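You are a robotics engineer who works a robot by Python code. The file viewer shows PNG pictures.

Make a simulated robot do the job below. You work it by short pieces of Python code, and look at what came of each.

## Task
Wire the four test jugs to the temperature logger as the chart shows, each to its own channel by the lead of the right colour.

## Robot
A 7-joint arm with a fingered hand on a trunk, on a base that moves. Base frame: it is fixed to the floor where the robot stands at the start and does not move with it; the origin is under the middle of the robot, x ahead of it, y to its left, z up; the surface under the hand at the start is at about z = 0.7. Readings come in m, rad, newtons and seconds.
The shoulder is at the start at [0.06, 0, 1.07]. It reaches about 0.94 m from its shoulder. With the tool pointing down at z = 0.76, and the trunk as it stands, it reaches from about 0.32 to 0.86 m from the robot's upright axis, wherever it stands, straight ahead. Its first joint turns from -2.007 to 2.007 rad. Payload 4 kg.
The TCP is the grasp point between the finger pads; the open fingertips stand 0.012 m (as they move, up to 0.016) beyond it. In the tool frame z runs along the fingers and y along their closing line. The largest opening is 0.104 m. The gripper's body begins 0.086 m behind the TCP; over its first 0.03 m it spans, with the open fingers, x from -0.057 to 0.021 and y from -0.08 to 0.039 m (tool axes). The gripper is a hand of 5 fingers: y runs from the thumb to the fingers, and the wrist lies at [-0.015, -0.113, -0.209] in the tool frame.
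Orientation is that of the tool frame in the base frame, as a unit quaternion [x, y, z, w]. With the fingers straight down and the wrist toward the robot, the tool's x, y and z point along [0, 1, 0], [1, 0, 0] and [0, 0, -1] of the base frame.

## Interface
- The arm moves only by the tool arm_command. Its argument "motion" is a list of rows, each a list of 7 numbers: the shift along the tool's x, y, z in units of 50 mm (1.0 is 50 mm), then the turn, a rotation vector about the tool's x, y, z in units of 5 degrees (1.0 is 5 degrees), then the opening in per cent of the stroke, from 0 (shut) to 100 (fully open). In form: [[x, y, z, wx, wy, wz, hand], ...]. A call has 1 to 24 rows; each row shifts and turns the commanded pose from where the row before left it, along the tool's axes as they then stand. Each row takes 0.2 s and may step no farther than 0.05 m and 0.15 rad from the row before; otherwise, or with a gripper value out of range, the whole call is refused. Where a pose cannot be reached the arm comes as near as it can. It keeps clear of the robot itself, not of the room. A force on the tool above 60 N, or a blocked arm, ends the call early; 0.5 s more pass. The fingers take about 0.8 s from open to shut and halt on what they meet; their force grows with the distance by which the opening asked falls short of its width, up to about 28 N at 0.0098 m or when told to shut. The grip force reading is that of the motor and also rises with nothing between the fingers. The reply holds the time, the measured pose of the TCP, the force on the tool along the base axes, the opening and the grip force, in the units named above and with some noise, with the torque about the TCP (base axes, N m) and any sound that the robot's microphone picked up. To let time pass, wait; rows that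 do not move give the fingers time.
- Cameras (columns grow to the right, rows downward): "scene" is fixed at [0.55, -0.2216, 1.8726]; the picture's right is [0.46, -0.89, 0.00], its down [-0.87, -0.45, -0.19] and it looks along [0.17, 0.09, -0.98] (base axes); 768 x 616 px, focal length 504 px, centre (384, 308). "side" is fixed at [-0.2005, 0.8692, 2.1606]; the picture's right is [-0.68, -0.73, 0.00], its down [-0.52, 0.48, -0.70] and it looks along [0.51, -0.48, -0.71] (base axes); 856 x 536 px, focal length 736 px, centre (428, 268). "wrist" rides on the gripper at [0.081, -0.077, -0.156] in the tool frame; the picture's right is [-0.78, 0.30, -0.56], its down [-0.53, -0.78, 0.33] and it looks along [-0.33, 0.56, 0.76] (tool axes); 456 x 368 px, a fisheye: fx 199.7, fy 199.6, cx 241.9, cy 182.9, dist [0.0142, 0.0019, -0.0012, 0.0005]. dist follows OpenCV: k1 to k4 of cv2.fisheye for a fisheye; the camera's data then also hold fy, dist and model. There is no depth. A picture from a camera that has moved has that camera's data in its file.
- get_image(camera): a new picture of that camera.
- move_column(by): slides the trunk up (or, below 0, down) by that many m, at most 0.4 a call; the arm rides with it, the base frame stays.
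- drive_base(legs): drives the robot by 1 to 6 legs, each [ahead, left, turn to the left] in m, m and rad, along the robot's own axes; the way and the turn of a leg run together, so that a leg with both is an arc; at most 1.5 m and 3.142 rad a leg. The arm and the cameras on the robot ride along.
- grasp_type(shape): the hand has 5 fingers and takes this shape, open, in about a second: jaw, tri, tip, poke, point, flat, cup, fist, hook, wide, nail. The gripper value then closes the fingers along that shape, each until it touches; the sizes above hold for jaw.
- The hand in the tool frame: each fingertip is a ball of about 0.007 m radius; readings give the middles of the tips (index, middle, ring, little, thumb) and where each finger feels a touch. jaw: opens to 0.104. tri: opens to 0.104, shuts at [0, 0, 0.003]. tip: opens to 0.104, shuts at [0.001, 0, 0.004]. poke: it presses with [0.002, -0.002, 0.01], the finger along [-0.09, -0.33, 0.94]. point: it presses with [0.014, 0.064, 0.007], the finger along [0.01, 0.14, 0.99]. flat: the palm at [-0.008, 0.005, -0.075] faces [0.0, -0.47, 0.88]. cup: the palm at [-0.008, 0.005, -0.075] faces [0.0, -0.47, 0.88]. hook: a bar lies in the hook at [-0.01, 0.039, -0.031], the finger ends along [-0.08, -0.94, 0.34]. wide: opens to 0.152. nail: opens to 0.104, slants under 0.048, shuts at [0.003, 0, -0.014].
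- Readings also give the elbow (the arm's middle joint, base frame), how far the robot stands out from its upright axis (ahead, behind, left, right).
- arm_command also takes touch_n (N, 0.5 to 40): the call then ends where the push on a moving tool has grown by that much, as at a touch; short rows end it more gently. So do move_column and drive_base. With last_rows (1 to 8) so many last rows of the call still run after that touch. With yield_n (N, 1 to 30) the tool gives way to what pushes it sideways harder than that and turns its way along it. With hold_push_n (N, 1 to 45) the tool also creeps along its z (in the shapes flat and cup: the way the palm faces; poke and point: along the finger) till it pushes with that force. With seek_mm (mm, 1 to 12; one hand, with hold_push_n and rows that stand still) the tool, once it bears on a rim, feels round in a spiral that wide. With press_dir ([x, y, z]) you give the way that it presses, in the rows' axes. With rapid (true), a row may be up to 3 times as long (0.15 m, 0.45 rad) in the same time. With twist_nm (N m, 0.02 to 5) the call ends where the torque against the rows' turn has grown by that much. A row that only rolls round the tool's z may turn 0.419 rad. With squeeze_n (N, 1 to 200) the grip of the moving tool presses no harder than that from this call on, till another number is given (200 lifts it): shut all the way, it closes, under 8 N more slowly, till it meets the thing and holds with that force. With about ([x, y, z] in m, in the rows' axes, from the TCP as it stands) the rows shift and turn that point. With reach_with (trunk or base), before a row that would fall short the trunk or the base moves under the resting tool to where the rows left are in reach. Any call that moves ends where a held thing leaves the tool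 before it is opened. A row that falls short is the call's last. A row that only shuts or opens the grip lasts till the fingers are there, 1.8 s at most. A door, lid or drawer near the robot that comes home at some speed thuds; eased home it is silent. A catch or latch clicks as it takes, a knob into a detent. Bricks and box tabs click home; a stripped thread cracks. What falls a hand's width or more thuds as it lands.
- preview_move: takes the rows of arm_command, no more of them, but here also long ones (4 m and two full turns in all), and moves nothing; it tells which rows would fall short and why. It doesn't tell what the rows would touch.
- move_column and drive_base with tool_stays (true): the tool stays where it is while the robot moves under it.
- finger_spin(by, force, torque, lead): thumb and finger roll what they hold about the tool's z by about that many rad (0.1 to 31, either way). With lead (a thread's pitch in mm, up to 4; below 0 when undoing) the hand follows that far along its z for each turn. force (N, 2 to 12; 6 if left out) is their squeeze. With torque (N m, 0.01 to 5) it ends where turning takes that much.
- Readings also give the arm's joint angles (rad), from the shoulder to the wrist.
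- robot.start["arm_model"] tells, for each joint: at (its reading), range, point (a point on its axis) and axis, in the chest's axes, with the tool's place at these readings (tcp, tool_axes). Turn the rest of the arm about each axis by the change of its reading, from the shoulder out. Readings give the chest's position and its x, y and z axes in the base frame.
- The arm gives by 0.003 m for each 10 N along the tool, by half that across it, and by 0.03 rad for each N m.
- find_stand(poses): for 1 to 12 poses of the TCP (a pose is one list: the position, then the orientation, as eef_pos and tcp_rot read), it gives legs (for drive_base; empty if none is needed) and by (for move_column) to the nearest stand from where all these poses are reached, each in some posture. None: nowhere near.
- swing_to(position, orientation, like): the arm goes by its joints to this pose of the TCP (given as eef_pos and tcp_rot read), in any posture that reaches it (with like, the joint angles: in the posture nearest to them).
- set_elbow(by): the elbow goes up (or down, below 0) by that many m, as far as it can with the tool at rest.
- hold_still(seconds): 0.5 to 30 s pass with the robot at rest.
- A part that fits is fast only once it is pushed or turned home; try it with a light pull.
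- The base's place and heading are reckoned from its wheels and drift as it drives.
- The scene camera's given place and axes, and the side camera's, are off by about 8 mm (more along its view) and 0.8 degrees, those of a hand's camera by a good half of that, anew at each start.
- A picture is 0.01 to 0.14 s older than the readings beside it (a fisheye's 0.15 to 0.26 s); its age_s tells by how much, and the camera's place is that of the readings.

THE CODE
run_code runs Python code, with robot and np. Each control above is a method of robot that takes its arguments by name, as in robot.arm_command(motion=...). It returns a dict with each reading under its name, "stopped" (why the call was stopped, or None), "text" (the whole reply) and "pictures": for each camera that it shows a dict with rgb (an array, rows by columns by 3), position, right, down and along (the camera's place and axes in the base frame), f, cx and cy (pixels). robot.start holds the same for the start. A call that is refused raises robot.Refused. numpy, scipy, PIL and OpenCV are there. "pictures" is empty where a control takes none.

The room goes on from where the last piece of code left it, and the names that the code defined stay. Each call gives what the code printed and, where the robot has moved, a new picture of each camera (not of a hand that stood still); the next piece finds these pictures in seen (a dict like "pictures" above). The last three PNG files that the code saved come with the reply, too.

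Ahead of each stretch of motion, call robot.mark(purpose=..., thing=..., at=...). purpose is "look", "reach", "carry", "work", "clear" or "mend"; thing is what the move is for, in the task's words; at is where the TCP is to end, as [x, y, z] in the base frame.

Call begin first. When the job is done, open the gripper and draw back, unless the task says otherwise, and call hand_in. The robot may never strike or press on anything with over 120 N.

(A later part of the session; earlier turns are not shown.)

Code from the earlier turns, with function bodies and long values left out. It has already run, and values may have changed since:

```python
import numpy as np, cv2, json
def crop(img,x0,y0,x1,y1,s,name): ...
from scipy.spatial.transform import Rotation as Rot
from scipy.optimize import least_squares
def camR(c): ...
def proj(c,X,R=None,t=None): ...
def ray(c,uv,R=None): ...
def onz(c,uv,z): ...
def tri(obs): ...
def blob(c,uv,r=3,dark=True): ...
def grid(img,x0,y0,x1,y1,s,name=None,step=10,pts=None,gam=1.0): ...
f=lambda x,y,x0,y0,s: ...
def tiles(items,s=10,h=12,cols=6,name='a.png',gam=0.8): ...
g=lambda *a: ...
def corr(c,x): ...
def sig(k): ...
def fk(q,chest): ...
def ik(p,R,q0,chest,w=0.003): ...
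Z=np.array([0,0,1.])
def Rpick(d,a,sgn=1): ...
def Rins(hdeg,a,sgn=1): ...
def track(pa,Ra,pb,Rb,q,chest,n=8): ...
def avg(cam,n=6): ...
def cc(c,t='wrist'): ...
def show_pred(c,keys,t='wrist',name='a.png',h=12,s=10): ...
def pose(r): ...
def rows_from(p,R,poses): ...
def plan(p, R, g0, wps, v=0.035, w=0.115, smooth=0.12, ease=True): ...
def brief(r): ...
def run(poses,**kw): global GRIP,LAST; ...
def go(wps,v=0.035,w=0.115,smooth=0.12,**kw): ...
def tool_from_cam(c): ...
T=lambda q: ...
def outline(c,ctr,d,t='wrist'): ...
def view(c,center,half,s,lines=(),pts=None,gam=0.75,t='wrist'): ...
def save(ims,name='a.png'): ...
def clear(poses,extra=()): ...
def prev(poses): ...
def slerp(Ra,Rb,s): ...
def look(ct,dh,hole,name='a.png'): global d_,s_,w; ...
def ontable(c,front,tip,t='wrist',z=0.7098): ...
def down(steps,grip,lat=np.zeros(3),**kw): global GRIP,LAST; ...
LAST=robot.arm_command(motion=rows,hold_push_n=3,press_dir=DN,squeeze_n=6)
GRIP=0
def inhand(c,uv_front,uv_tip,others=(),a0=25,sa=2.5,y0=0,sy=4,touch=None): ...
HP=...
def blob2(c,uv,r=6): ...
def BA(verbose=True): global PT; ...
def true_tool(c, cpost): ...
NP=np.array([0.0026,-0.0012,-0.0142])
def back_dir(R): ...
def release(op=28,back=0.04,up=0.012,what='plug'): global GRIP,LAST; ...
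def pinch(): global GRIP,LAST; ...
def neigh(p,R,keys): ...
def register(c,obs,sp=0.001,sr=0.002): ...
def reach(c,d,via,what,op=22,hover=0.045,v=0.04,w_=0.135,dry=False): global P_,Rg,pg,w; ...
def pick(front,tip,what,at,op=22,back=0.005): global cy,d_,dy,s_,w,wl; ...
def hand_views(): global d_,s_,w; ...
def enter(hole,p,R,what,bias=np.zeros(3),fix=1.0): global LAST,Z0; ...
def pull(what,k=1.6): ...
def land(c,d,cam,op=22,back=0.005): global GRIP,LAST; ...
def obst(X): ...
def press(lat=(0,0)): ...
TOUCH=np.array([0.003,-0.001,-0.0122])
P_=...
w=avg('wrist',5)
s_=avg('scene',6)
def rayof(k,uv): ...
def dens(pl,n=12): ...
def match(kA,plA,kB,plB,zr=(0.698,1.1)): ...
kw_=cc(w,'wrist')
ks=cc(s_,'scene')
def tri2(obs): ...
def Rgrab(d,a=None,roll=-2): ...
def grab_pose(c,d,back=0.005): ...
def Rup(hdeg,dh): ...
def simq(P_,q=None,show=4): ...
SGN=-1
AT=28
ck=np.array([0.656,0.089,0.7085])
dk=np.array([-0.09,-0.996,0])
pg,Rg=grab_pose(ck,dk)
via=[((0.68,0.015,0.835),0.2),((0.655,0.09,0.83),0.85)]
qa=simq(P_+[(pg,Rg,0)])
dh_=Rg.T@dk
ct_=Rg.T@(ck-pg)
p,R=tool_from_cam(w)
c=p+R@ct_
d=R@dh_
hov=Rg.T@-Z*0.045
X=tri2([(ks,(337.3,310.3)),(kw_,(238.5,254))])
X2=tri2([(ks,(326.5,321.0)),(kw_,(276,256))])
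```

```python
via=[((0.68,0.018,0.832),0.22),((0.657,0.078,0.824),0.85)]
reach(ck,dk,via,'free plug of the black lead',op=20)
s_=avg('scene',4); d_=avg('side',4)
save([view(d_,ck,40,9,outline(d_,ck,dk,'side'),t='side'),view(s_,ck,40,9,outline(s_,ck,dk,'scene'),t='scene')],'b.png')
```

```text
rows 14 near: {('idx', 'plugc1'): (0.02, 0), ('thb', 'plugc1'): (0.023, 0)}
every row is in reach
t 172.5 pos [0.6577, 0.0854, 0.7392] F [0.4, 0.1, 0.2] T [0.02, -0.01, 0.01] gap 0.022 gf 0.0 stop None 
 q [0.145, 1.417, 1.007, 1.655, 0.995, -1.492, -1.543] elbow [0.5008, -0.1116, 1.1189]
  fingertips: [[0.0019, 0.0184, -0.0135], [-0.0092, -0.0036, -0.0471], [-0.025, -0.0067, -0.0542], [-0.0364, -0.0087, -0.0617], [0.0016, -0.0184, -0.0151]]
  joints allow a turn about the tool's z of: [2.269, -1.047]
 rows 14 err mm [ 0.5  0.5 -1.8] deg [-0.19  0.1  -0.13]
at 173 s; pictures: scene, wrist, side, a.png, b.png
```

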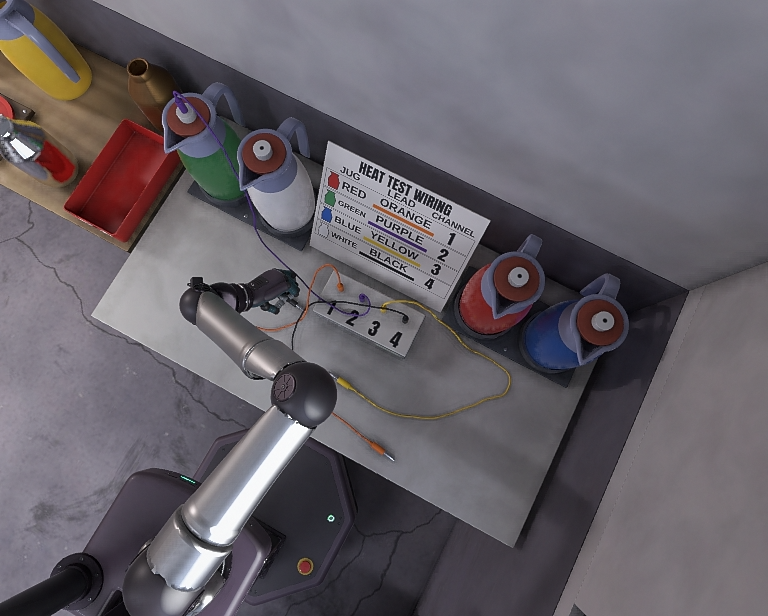

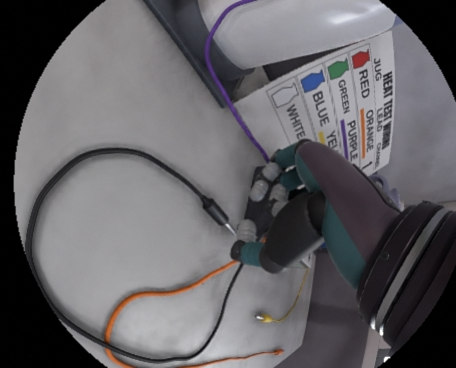

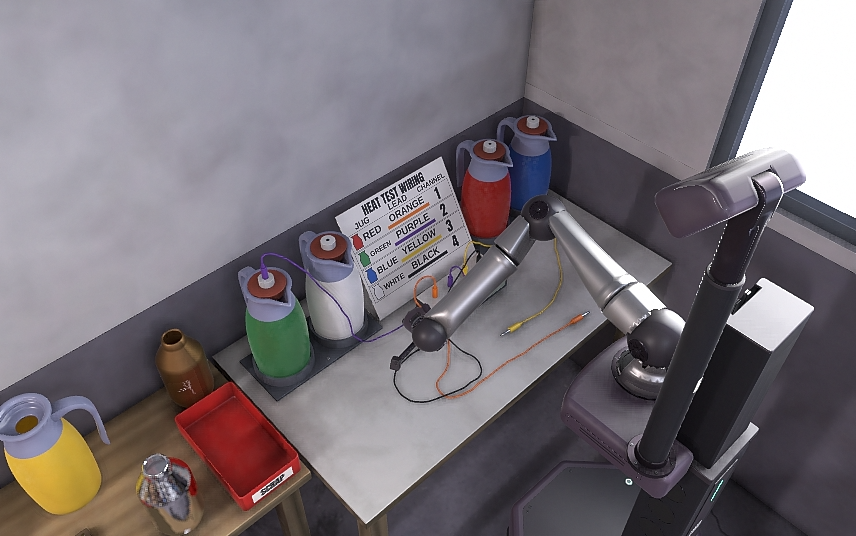

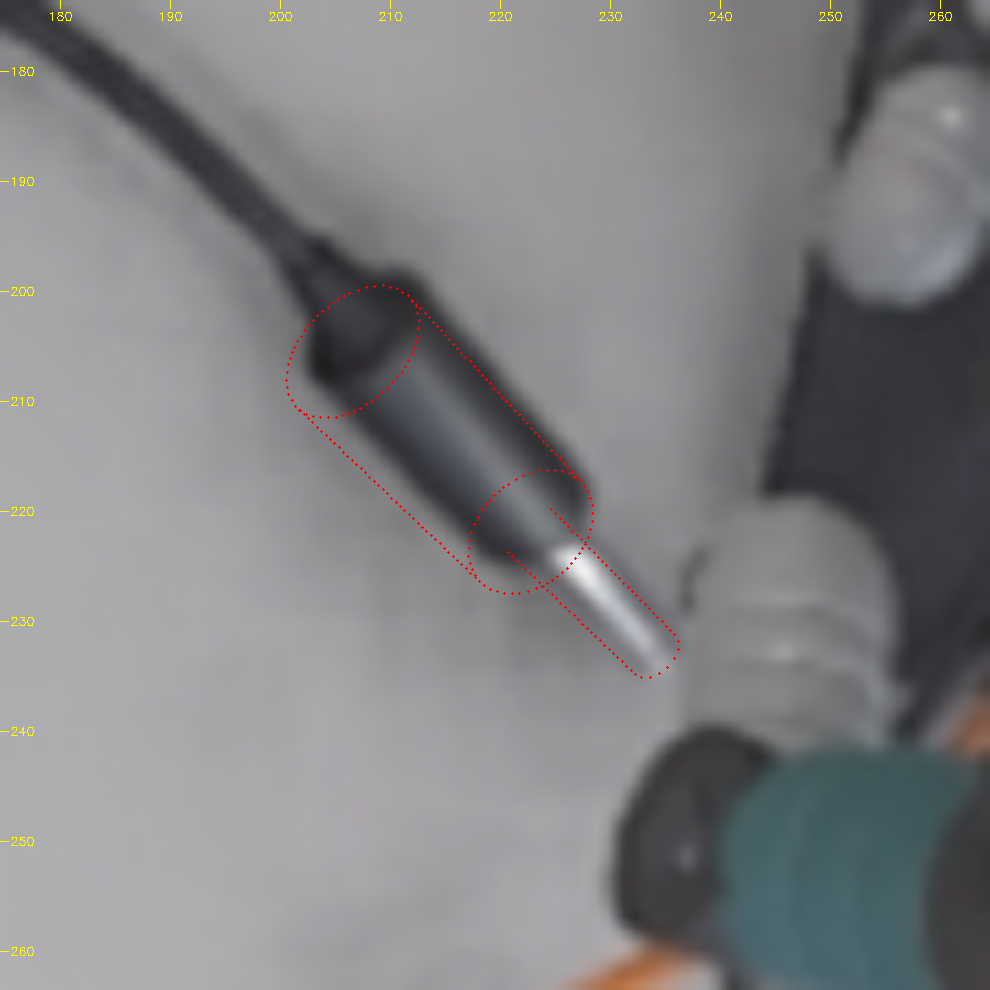

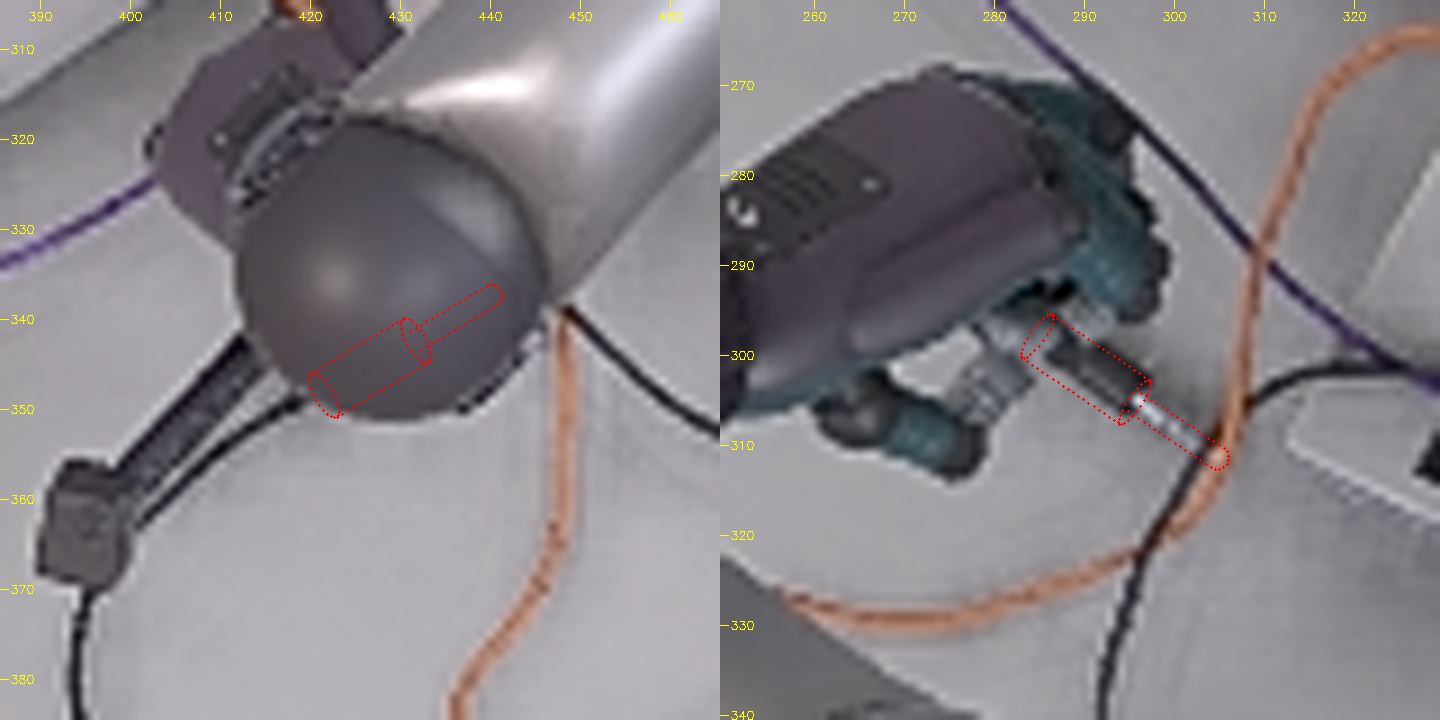

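```python
def fit_table(c,obs,t='wrist',z=0.7085,x0=None):
    k=cc(c,t); S=np.array(list(obs)); U=np.array([obs[s] for s in obs])
    def res(x):
        d=np.array([np.cos(x[2]),np.sin(x[2]),0]); return (proj(k,np.array([x[0],x[1],z])+np.outer(S,d))-U).ravel()
    a=onz(k,U[0],z); b=onz(k,U[-1],z)
    s=least_squares(res,[a[0],a[1],np.arctan2(*(b-a)[1::-1])],x_scale=[.001,.001,.02]); x=s.x
    c_=np.array([x[0],x[1],z]); d=np.array([np.cos(x[2]),np.sin(x[2]),0]); print(np.round(c_,4),np.round(d,3),np.round(s.fun,1)); return c_,d
def shift(steps,grip,**kw):
    global LAST,GRIP
    p,R=pose(LAST); LAST=robot.arm_command(motion=[[float(x) for x in list(R.T@np.array(s)/0.05)+[0,0,0,grip]] for s in steps],**kw); GRIP=grip; brief(LAST)
cy,dy=fit_table(w,{-0.016:(207.8,203.8),0.016:(223.2,220.5),0.046:(235.2,234.3)})
what='free plug of the black lead'
land(cy,dy,w,op=20)
wl=avg('wrist',3)
if abs(LAST['eef_pos'][2]-0.696)>0.0035:
    print('NOT at the table'); save([view(wl,cy+dy*.012,60,8,outline(wl,cy,dy))])
else:
    pinch()
    ct=np.array([-0.002,-0.001,-0.010]); dh=dh_.copy()
    Ri=Rup(42,dh); at=PT['jw']+[0,0,0.03]-Ri@(ct+dh*.046)
    robot.mark(purpose="carry",thing='black plug to the white jug',at=[float(x) for x in at])
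    shift([Z*0.004,Z*0.008-dy*0.002,Z*0.008-dy*0.005],0)
    if not LAST['stopped']: shift([Z*0.008-dy*0.007]*3,0,squeeze_n=16)
    w=avg('wrist',4); d_=avg('side',4); s_=avg('scene',4); p,R=tool_from_cam(w); c=p+R@ct; d=R@dh
    save([view(wl,cy+dy*.012,42,8,outline(wl,cy,dy)),view(w,c+d*.015,42,8,outline(w,c,d))])
    save([view(d_,c+d*.015,20,16,outline(d_,c,d,'side'),t='side'),view(s_,c+d*.015,20,16,outline(s_,c,d,'scene'),t='scene')],'b.png')
```

```text
[0.6579 0.0884 0.7085] [-0.127 -0.992  0.   ] [-0.2 -0.3  0.1  0.4  0.2 -0.2]
shift mm [  2.3  -1.5 -44.6]
t 173.8 pos [0.659, 0.0841, 0.7024] F [0.1, 1.0, -0.3] T [0.03, -0.01, -0.03] gap 0.022 gf 0.0 stop None 
 q [0.12, 1.492, 0.965, 1.59, 0.962, -1.473, -1.497] elbow [0.5045, -0.1004, 1.0905]
  fingertips: [[0.0019, 0.0184, -0.0135], [-0.0092, -0.0036, -0.0471], [-0.025, -0.0067, -0.0542], [-0.0364, -0.0087, -0.0617], [0.0016, -0.0184, -0.0151]]
  joints allow a turn about the tool's z of: [2.094, -1.047]
t 175.7 pos [0.6602, 0.0843, 0.6982] F [-0.2, -0.3, 1.7] T [0.01, 0.04, 0.04] gap 0.0219 gf 0.1 stop stopped in row 6: the force on the tool changed by as much as was asked; the commanded pose now lies on the row's line, as far along as the tool got 
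 q [0.117, 1.499, 0.958, 1.58, 0.958, -1.464, -1.496] elbow [0.5049, -0.0992, 1.0871]
  fingertips: [[0.0019, 0.0184, -0.0135], [-0.0092, -0.0036, -0.0471], [-0.025, -0.0067, -0.0542], [-0.0364, -0.0087, -0.0617], [0.0016, -0.0184, -0.0151]]
  touch: [-, -, -, -, [0.0076, -0.0135, -0.0084]]
  joints allow a turn about the tool's z of: [1.92, -1.047]
  stopped in row 6: the force on the tool changed by as much as was asked; the commanded pose now lies on the row's line, as far along as the tool got
t 177.4 pos [0.6604, 0.0828, 0.696] F [1.4, -0.4, 4.3] T [0.06, 0.01, 0.01] gap 0.0102 gf 5.8 stop None 
 q [0.117, 1.499, 0.956, 1.58, 0.956, -1.464, -1.494] elbow [0.507, -0.1034, 1.0879]
  mean force: [-0.15, -0.31, 2.3]
  fingertips: [[0.0042, 0.0104, -0.0138], [-0.009, -0.004, -0.0531], [-0.0251, -0.0076, -0.0604], [-0.0361, -0.008, -0.0658], [0.0024, -0.0131, -0.0157]]
  touch: [[0.005, 0.0057, -0.0102], -, -, -, [0.0035, -0.0086, -0.0156]]
  joints allow a turn about the tool's z of: [1.92, -1.047]
t 178.5 pos [0.6614, 0.0896, 0.7154] F [-0.5, -0.7, 0.1] T [-0.03, -0.03, -0.01] gap 0.0087 gf 2.5 stop None 
 q [0.11, 1.464, 0.979, 1.59, 0.991, -1.482, -1.511] elbow [0.5072, -0.098, 1.0993]
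  fingertips: [[0.0039, 0.0111, -0.0128], [-0.0087, -0.0033, -0.0543], [-0.0251, -0.0062, -0.061], [-0.0364, -0.0063, -0.0683], [0.002, -0.0138, -0.0146]]
  touch: [[0.0022, 0.006, -0.0118], -, -, -, [0.0042, -0.0079, -0.0124]]
  joints allow a turn about the tool's z of: [1.92, -1.047]
t 179.5 pos [0.663, 0.1123, 0.7388] F [-0.5, -0.5, 0.0] T [0.0, -0.01, 0.01] gap 0.0075 gf 7.6 stop None 
 q [0.07, 1.431, 1.016, 1.566, 1.044, -1.511, -1.541] elbow [0.5053, -0.0825, 1.1096]
  fingertips: [[0.0031, 0.0102, -0.0135], [-0.009, -0.0021, -0.0578], [-0.0252, -0.0046, -0.0651], [-0.0373, -0.005, -0.0698], [0.002, -0.0138, -0.0146]]
  touch: [[0.0018, 0.0052, -0.0112], -, -, -, [0.0032, -0.0079, -0.0128]]
  joints allow a turn about the tool's z of: [1.745, -1.047]
at 179 s; pictures: scene, wrist, side, a.png, b.png
```

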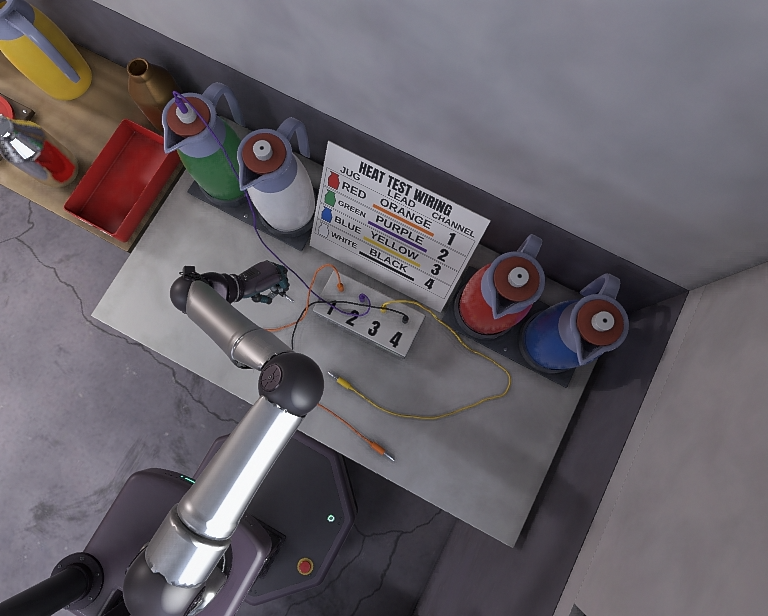

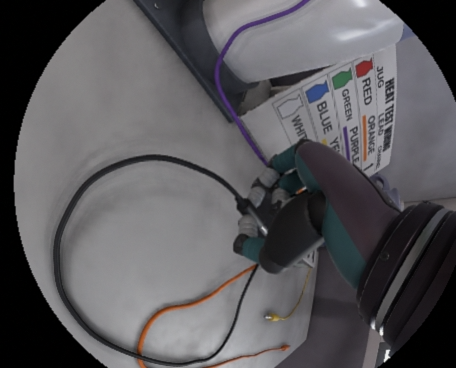

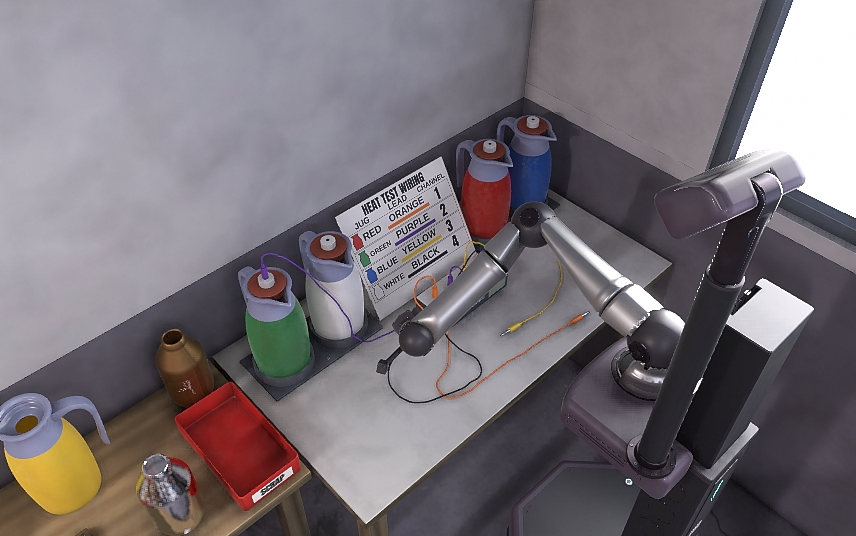

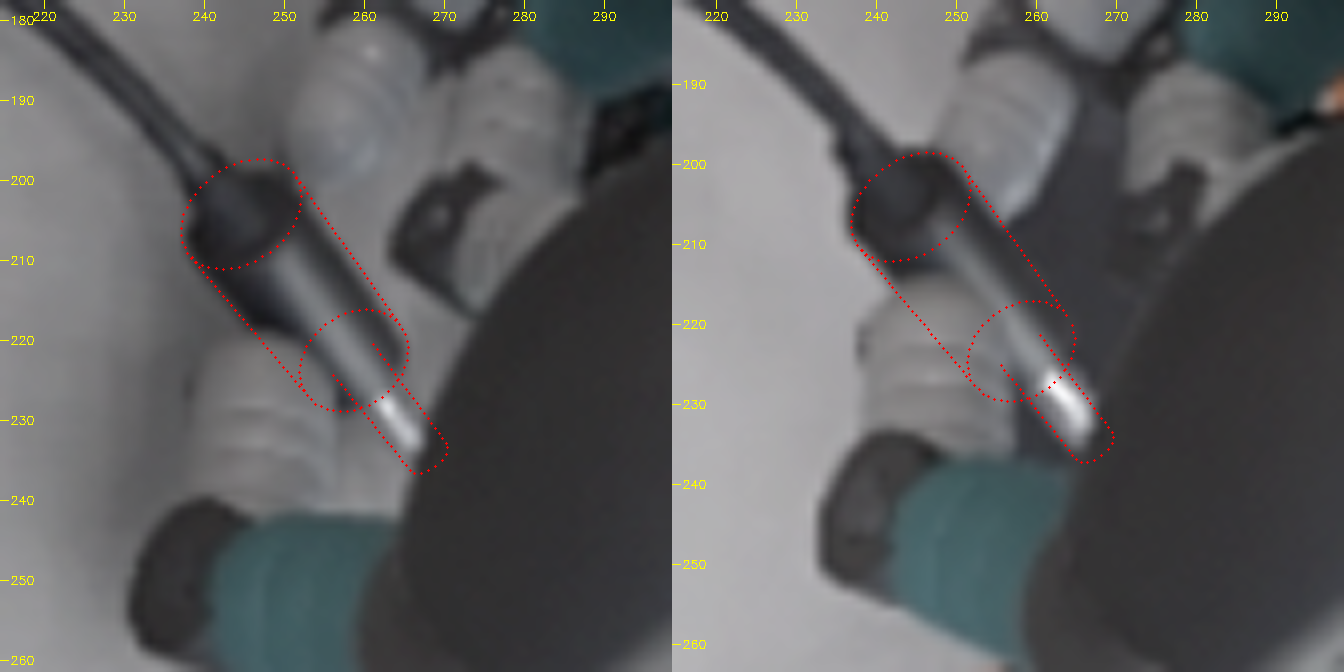

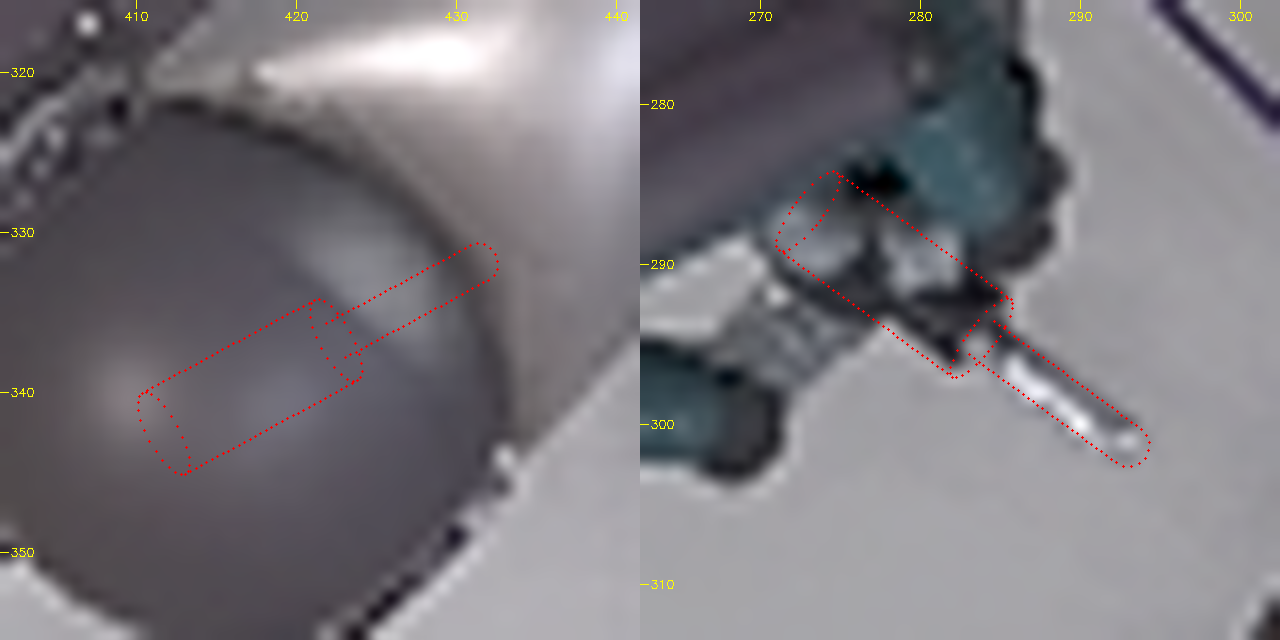

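```python
p,R=pose(LAST)
H=42; Ri=Rup(H,dh); tipT=ct+dh*0.046; ph=PT['jw']+[0,0,0.03]-Ri@tipT
hv=np.array([np.cos(np.radians(H)),np.sin(np.radians(H)),0])
ps=ph-hv*0.075+[0,0,0.012]
P_=plan(p,R,0,[((0.668,0.122,0.85),slerp(R,Ri,0.22),0),((0.705,0.125,1.04),slerp(R,Ri,0.8),0),(ps-hv*0.045+[0,0,0.0],Ri,0),(ps,Ri,0)],v=0.032,w=0.12)
clear(P_,[('tip',tipT,.003)]); prev(P_); simq(P_)
print(ph,ps)
pc,Rc=tool_from_cam(w)
X=[pc+Rc@(Ri.T@(PT[k]-q)) for k in ('jw','jg') for q in (ps,ph)]
print(proj(cc(w),np.array(X)))
for i,(a,b,_) in enumerate(P_): print(i,np.round(a,3),np.round(a+b@tipT,3))
```

```text
rows 18 near: {}
every row is in reach
0 [ 0.09  1.41  1.04  1.59  1.05 -1.51 -1.51] e 0.0 elbow [ 0.5  -0.09  1.12] wr [0.55 0.21 0.94]
4 [ 0.31  1.25  1.29  1.79  1.07 -1.47 -1.27] e 0.0 elbow [ 0.48 -0.16  1.17] wr [0.54 0.16 1.06]
8 [ 0.51  1.21  1.5   1.91  1.   -1.39 -0.99] e 0.0 elbow [ 0.45 -0.22  1.19] wr [0.52 0.12 1.13]
12 [ 0.61  1.24  1.67  1.93  0.87 -1.35 -0.69] e 0.0 elbow [ 0.43 -0.25  1.18] wr [0.52 0.09 1.17]
16 [ 0.46  1.32  1.67  1.65  0.7  -1.25 -0.54] e 0.0 elbow [ 0.46 -0.21  1.15] wr [0.59 0.12 1.18]
17 [ 0.44  1.32  1.66  1.62  0.7  -1.24 -0.54] e 0.0 elbow [ 0.47 -0.2   1.15] wr [0.59 0.12 1.18]
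[0.86673964 0.21628639 1.08097498] [0.81100377 0.16610159 1.09297498]
[[229.42618301 244.70031968]
 [276.32787163 246.87386351]
 [148.61709464 303.91703126]
 [173.31783595 320.93934948]]
0 [0.664 0.113 0.752] [0.656 0.071 0.76 ]
1 [0.665 0.116 0.782] [0.656 0.073 0.786]
2 [0.666 0.119 0.813] [0.656 0.076 0.812]
3 [0.668 0.121 0.843] [0.656 0.079 0.838]
4 [0.672 0.122 0.869] [0.659 0.081 0.859]
5 [0.676 0.123 0.891] [0.662 0.083 0.877]
6 [0.68  0.123 0.914] [0.666 0.086 0.895]
7 [0.685 0.123 0.936] [0.67  0.088 0.913]
8 [0.689 0.124 0.958] [0.674 0.092 0.931]
9 [0.693 0.124 0.98 ] [0.679 0.095 0.95 ]
10 [0.698 0.124 1.002] [0.684 0.099 0.969]
11 [0.704 0.125 1.024] [0.69  0.104 0.988]
12 [0.716 0.127 1.045] [0.704 0.109 1.006]
13 [0.737 0.13  1.063] [0.727 0.117 1.022]
14 [0.762 0.135 1.08 ] [0.753 0.126 1.038]
15 [0.787 0.147 1.09 ] [0.779 0.141 1.048]
16 [0.804 0.16  1.093] [0.796 0.154 1.05 ]
17 [0.811 0.166 1.093] [0.803 0.16  1.05 ]
at 179 s; pictures: scene, wrist, side
```

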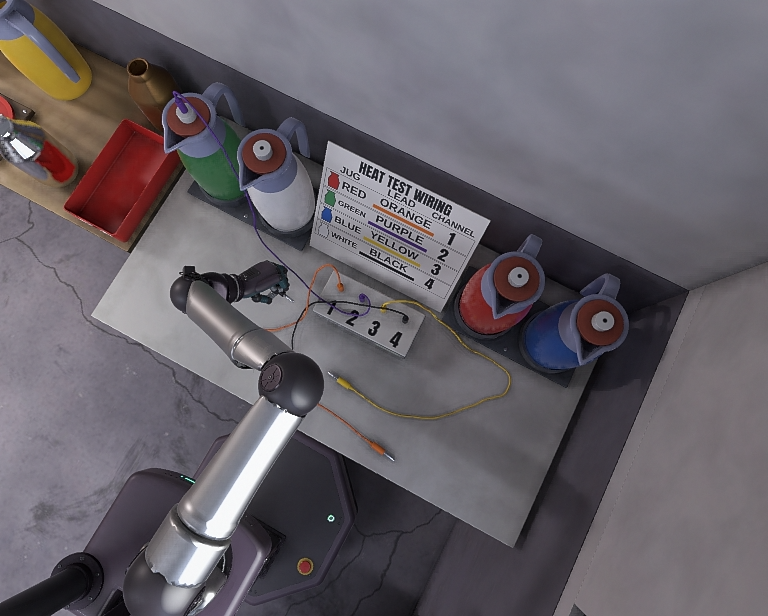

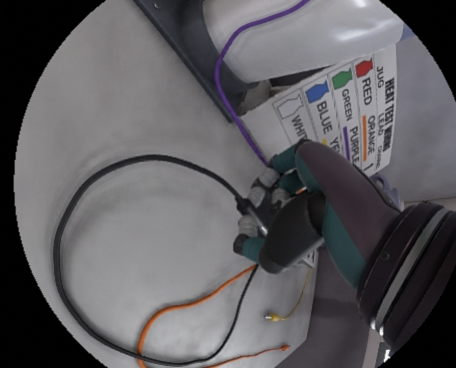

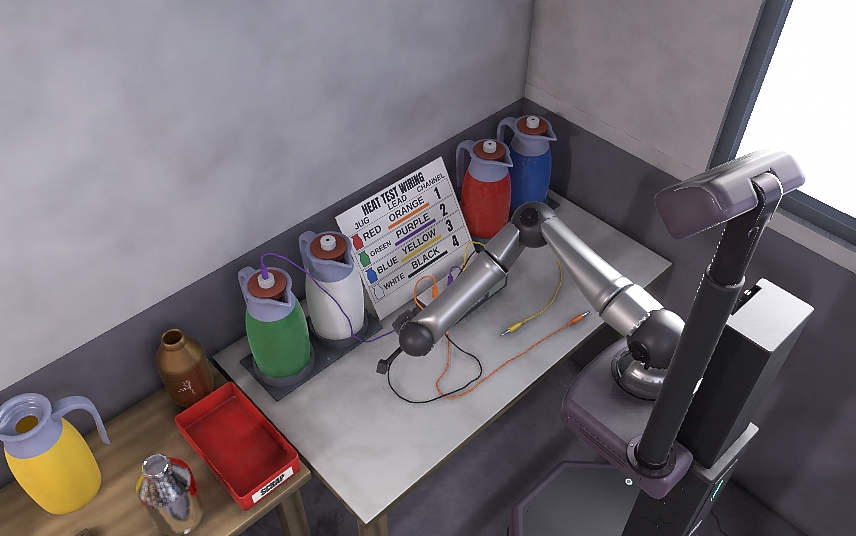

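```python
ps=ph-hv*0.085+[0,0,0.012]
P_=plan(p,R,0,[((0.668,0.122,0.85),slerp(R,Ri,0.22),0),((0.705,0.122,1.04),slerp(R,Ri,0.8),0),(ps-hv*0.04,Ri,0),(ps,Ri,0)],v=0.032,w=0.12)
robot.mark(purpose="carry",thing='black plug to the white jug',at=[float(x) for x in ph])
run(P_,squeeze_n=18)
w=avg('wrist',6); d_=avg('side',6); s_=avg('scene',6); p,R=tool_from_cam(w); c=p+R@ct; d=R@dh
save([view(w,c+d*.015,48,11,outline(w,c,d),[PT['jw']])])
save([view(d_,c+d*.015,20,16,outline(d_,c,d,'side'),t='side'),view(s_,c+d*.015,20,16,outline(s_,c,d,'scene'),t='scene')],'b.png')
```

```text
t 183.4 pos [0.8038, 0.1582, 1.0937] F [0.1, 0.5, -0.1] T [-0.04, 0.02, -0.01] gap 0.0074 gf 8.2 stop None 
 q [0.473, 1.302, 1.646, 1.669, 0.698, -1.227, -0.51] elbow [0.4602, -0.217, 1.1632]
  fingertips: [[0.0031, 0.0102, -0.0135], [-0.0087, -0.0021, -0.0586], [-0.0252, -0.0046, -0.0651], [-0.0368, -0.0044, -0.0709], [0.002, -0.0138, -0.0146]]
  touch: [[0.0013, 0.005, -0.0113], -, -, -, [0.0035, -0.0076, -0.0132]]
  joints allow a turn about the tool's z of: [3.665, -4.538]
 rows 17 err mm [ 0.2 -1.2  0.7] deg [-0.12 -0.2   0.45]
at 183 s; pictures: scene, wrist, side, a.png, b.png
```

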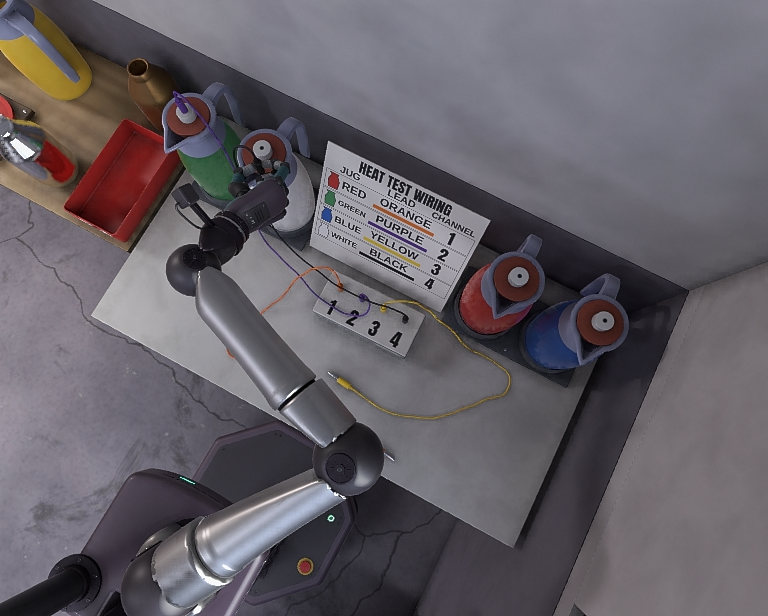

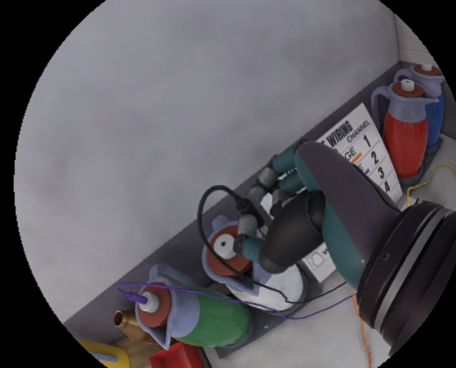

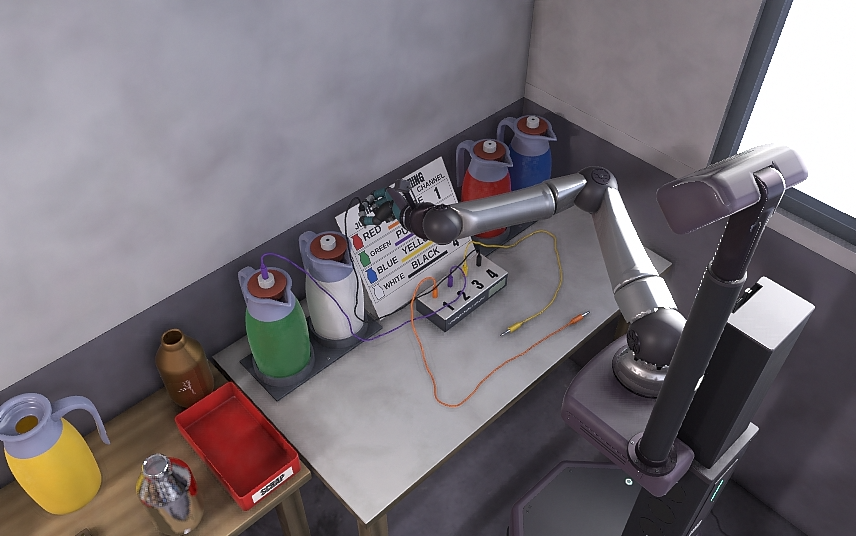

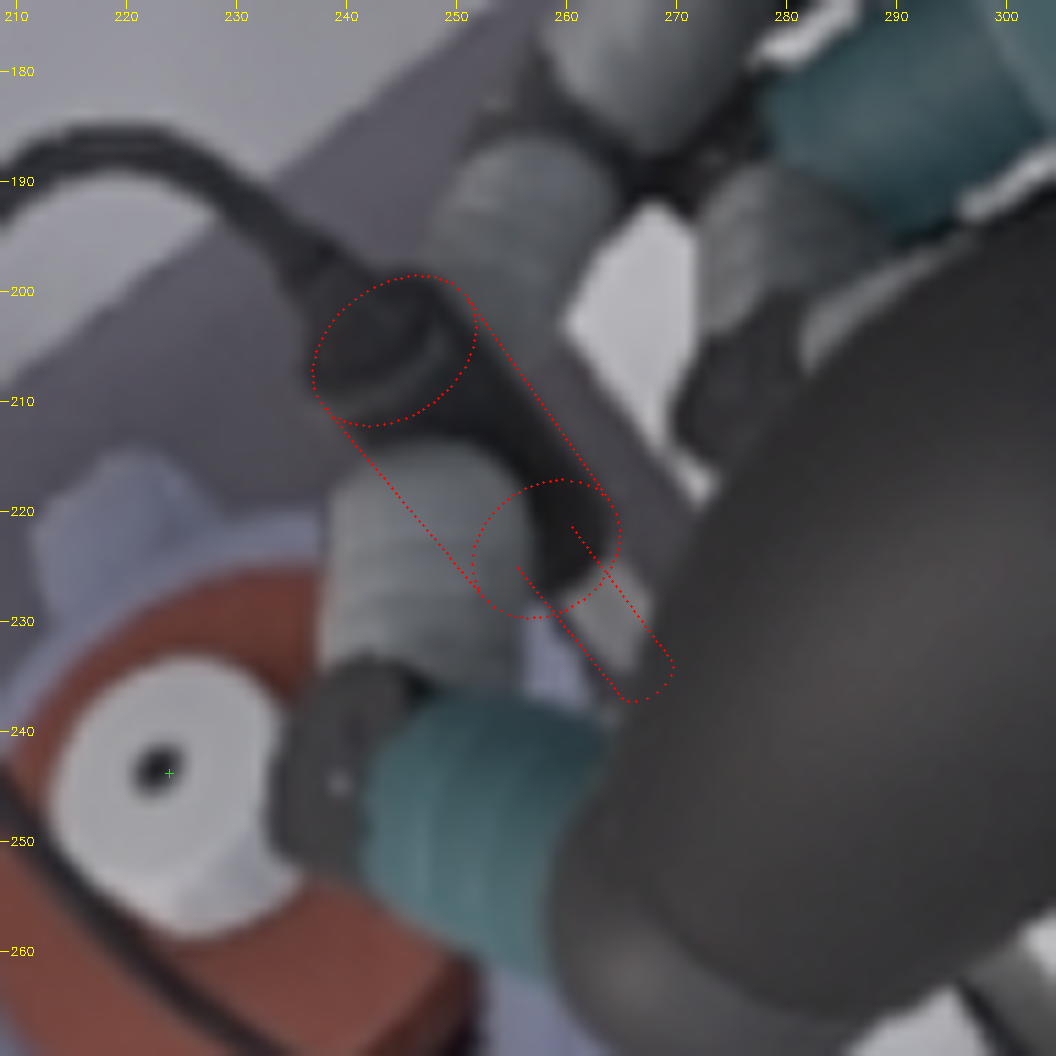

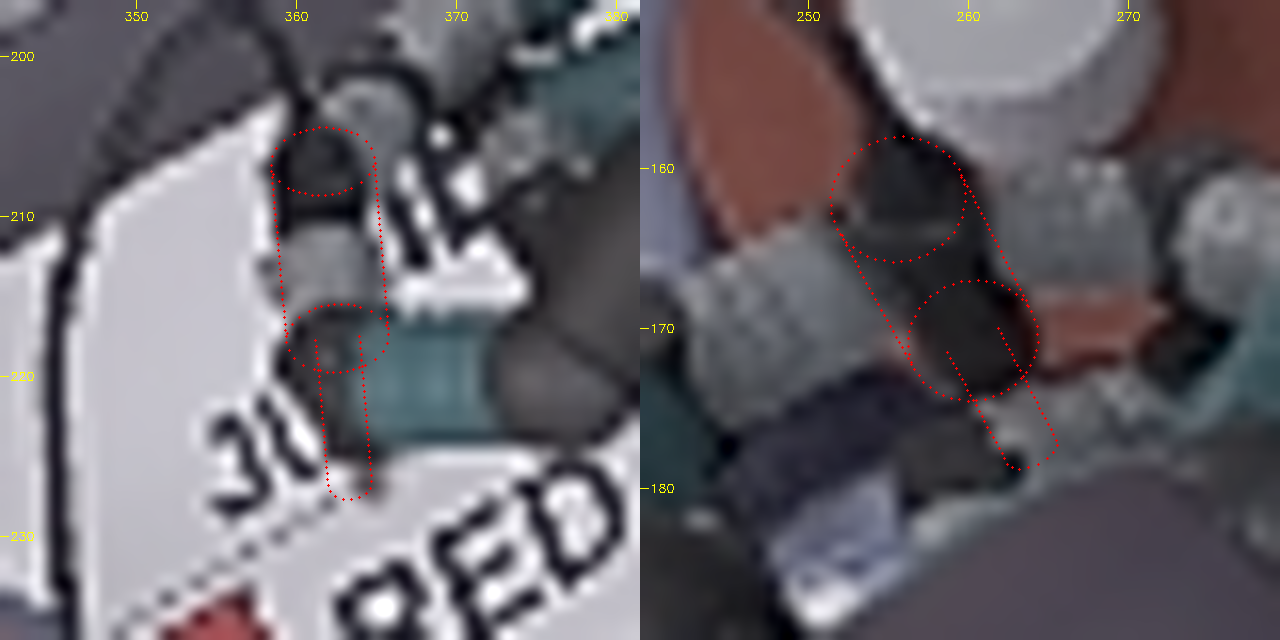

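```python
d2=avg('side',10); s2=avg('scene',10); w2=avg('wrist',8)
bg=robot.start['pictures']['side']['rgb']
save([grid(d2['rgb'],350,198,378,234,24,gam=0.8,step=2),grid(bg,350,198,378,234,24,gam=0.8,step=2)],'a.png')
save([grid(w2['rgb'],230,192,276,242,20,gam=0.5,step=2),grid(s2['rgb'],245,150,275,183,30,gam=0.55,step=2)],'b.png')
print(blob2(w2,(223,243.5),5),proj(cc(w2),PT['jw']))
```

```text
[222.89350712 243.4284194 ] [[223.88866072 243.84329405]]
at 183 s; pictures: a.png, b.png
```

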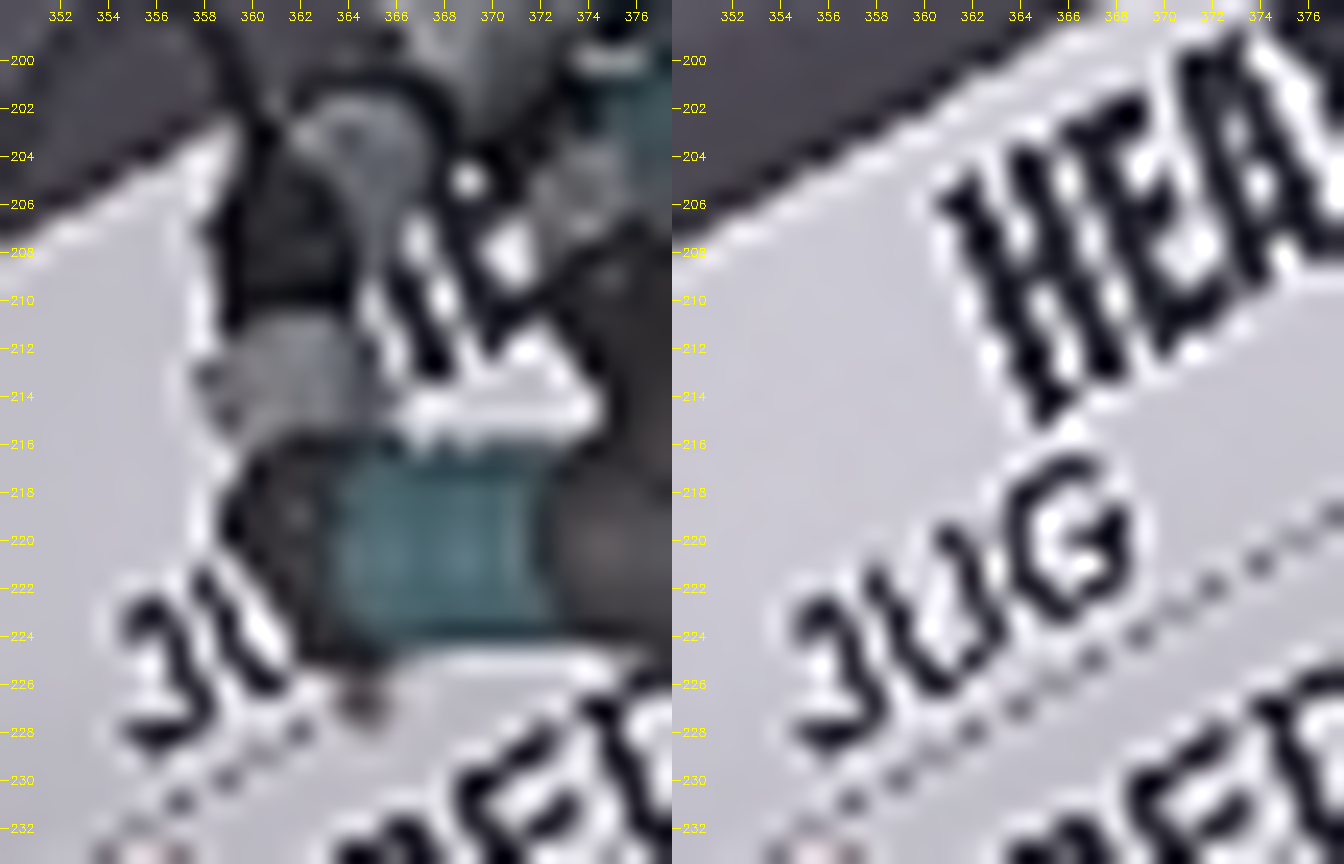

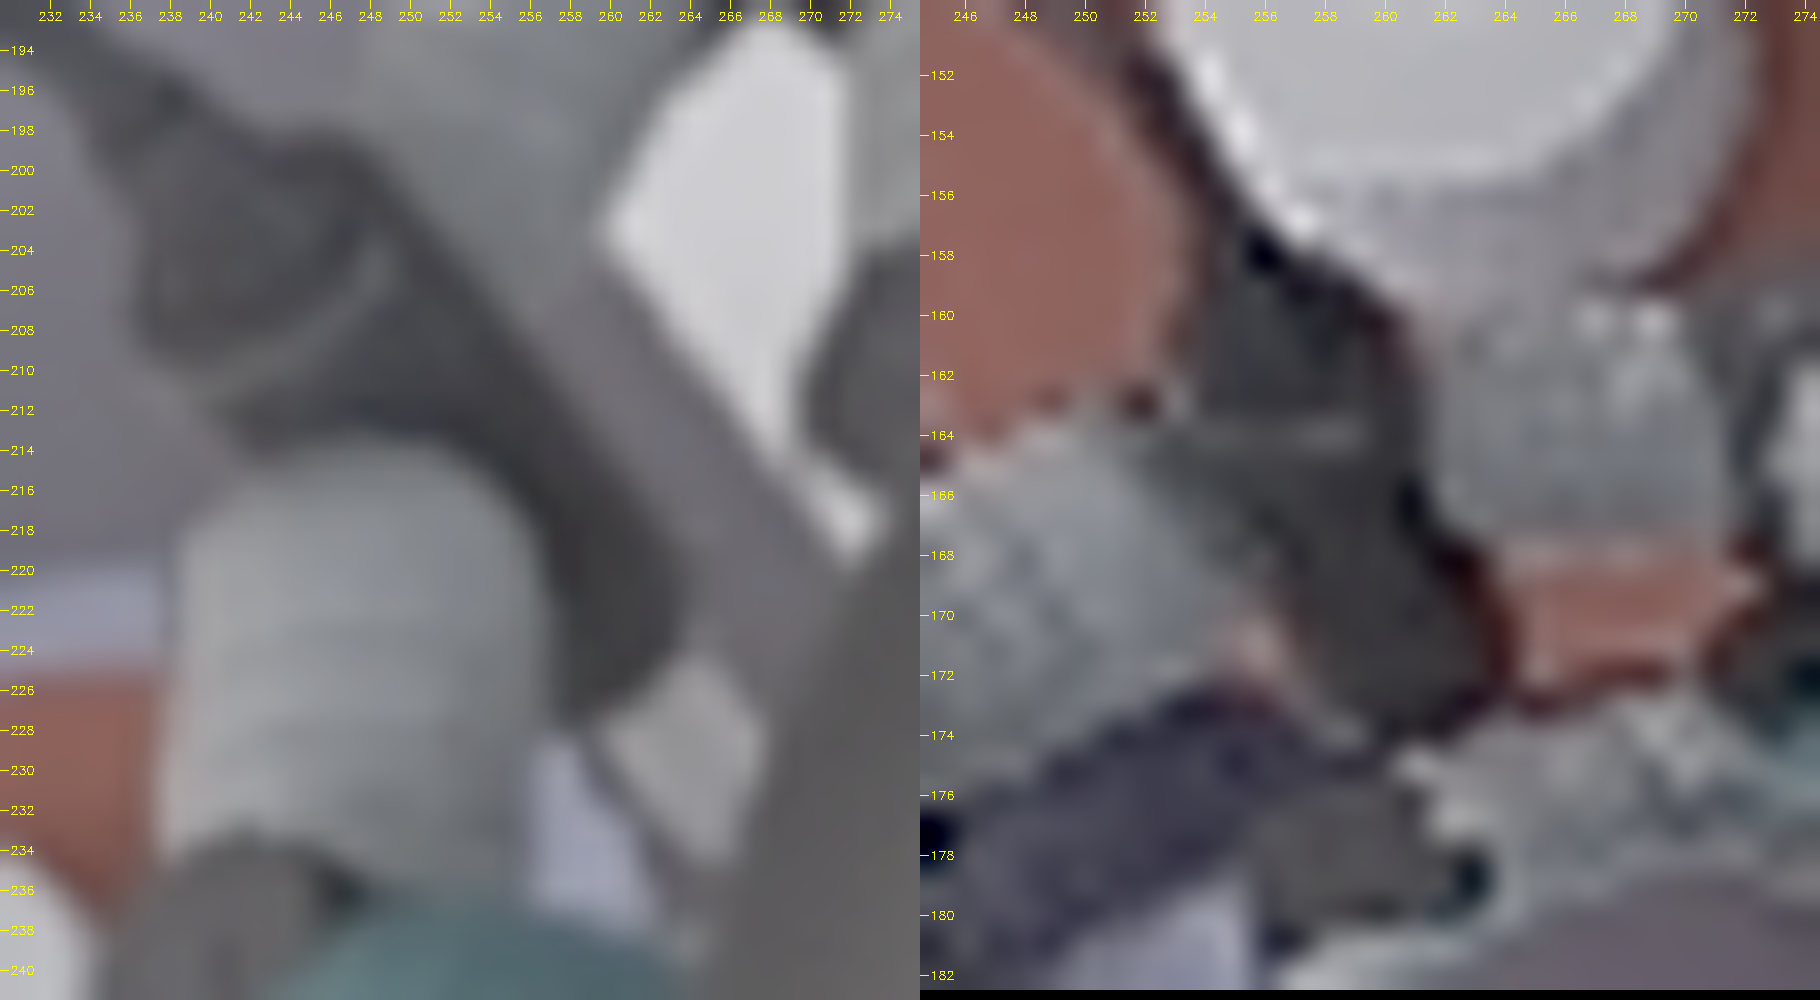

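```python
def inhand2(c,wobs,wline=(),others=(),a0=152,sa=4,y0=0,sy=4,touch=None,tool=None):
    p,R=tool_from_cam(c); k=cc(c); T=TOUCH if touch is None else np.array(touch)
    pt,Rt=(p,R) if tool is None else tool
    def model(x):
        return x[:3],np.array([np.cos(x[3])*np.cos(x[4]),np.sin(x[4]),np.sin(x[3])*np.cos(x[4])])
    def res(x):
        ct,d=model(x); r=[]
        r.append((proj(k,p+np.array([ct+d*s for s in wobs])@R.T)-np.array(list(wobs.values()))).ravel()/0.45)
        ab=proj(k,p+np.array([ct+d*.016,ct+d*.046])@R.T); n=(ab[1]-ab[0])[::-1]*[1,-1]; n/=np.linalg.norm(n)
        r.append([(np.array(q)-ab[0])@n/0.35 for q in wline])
        o=T-ct; o=o-d*(o@d); r+=[o/0.0008,[(x[3]-np.radians(a0))/np.radians(sa),(x[4]-np.radians(y0))/np.radians(sy)]]
        for t,cam,ob_ in others:
            e=proj(cc(cam,t),pt+np.array([ct+d*s for s in ob_])@Rt.T)-np.array(list(ob_.values())); r+=[(e-e.mean(0)).ravel()/0.3,e.mean(0)/0.7]
        return np.concatenate(r)
    s=least_squares(res,list(T)+[np.radians(a0),0],x_scale=[.001]*3+[.02]*2); ct,d=model(s.x)
    print('ctr',np.round(ct*1000,1),'a',round(np.degrees(s.x[3]),1),'ytilt',round(np.degrees(s.x[4]),1),'tip',np.round((ct+d*.046)*1000,1),'res',np.round(s.fun,1))
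    return ct,d
w=w2; d_=d2; s_=s2
p,R=register(w,{'jw':blob2(w,(223,243.5),5)})
print(p,pose(LAST)[0],tool_from_cam(w)[0])
ct,dh=inhand2(w,{-0.016:(243.0,204.8),0.016:(257.6,221.6)},[(262.3,226.4),(264.7,230.2)],
  [('side',d_,{-0.016:(361.1,206.6),0.046:(364.6,227.5)}),('scene',s_,{-0.016:(256.3,161.9),0.016:(260.5,170.8)})],touch=[0.0025,-0.0013,-0.0122],tool=(p,R))
pc,Rc=tool_from_cam(w); c=p+R@ct; d=R@dh; print(d)
save([view(w,c+d*.015,26,18,outline(w,pc+Rc@ct,Rc@dh),gam=0.55)])
save([view(d_,c+d*.015,20,20,outline(d_,c,d,'side'),t='side'),view(s_,c+d*.015,20,20,outline(s_,c,d,'scene'),t='scene',gam=0.55)],'b.png')
```

```text
reg [ 1.   0.4 -0. ] [-0.03  0.06 -0.02] [0.09 0.04]
[0.80171366 0.15832327 1.09394465] [0.8038 0.1582 1.0937] [0.8025124  0.15897343 1.09473382]
ctr [ -0.8  -0.5 -10.2] a 154.0 ytilt 1.0 tip [-42.1   0.3  10. ] res [-0.4 -1.   0.9  1.1  1.2 -0.7 -0.2 -0.9 -0.4  0.5  0.3  1.1  0.1 -1.1
 -0.1  0.4 -0.3 -1.5 -0.8  1.5  0.8 -0.2  0.3]
[-0.01232886 -0.04019072 -0.99911596]
at 183 s; pictures: a.png, b.png
```

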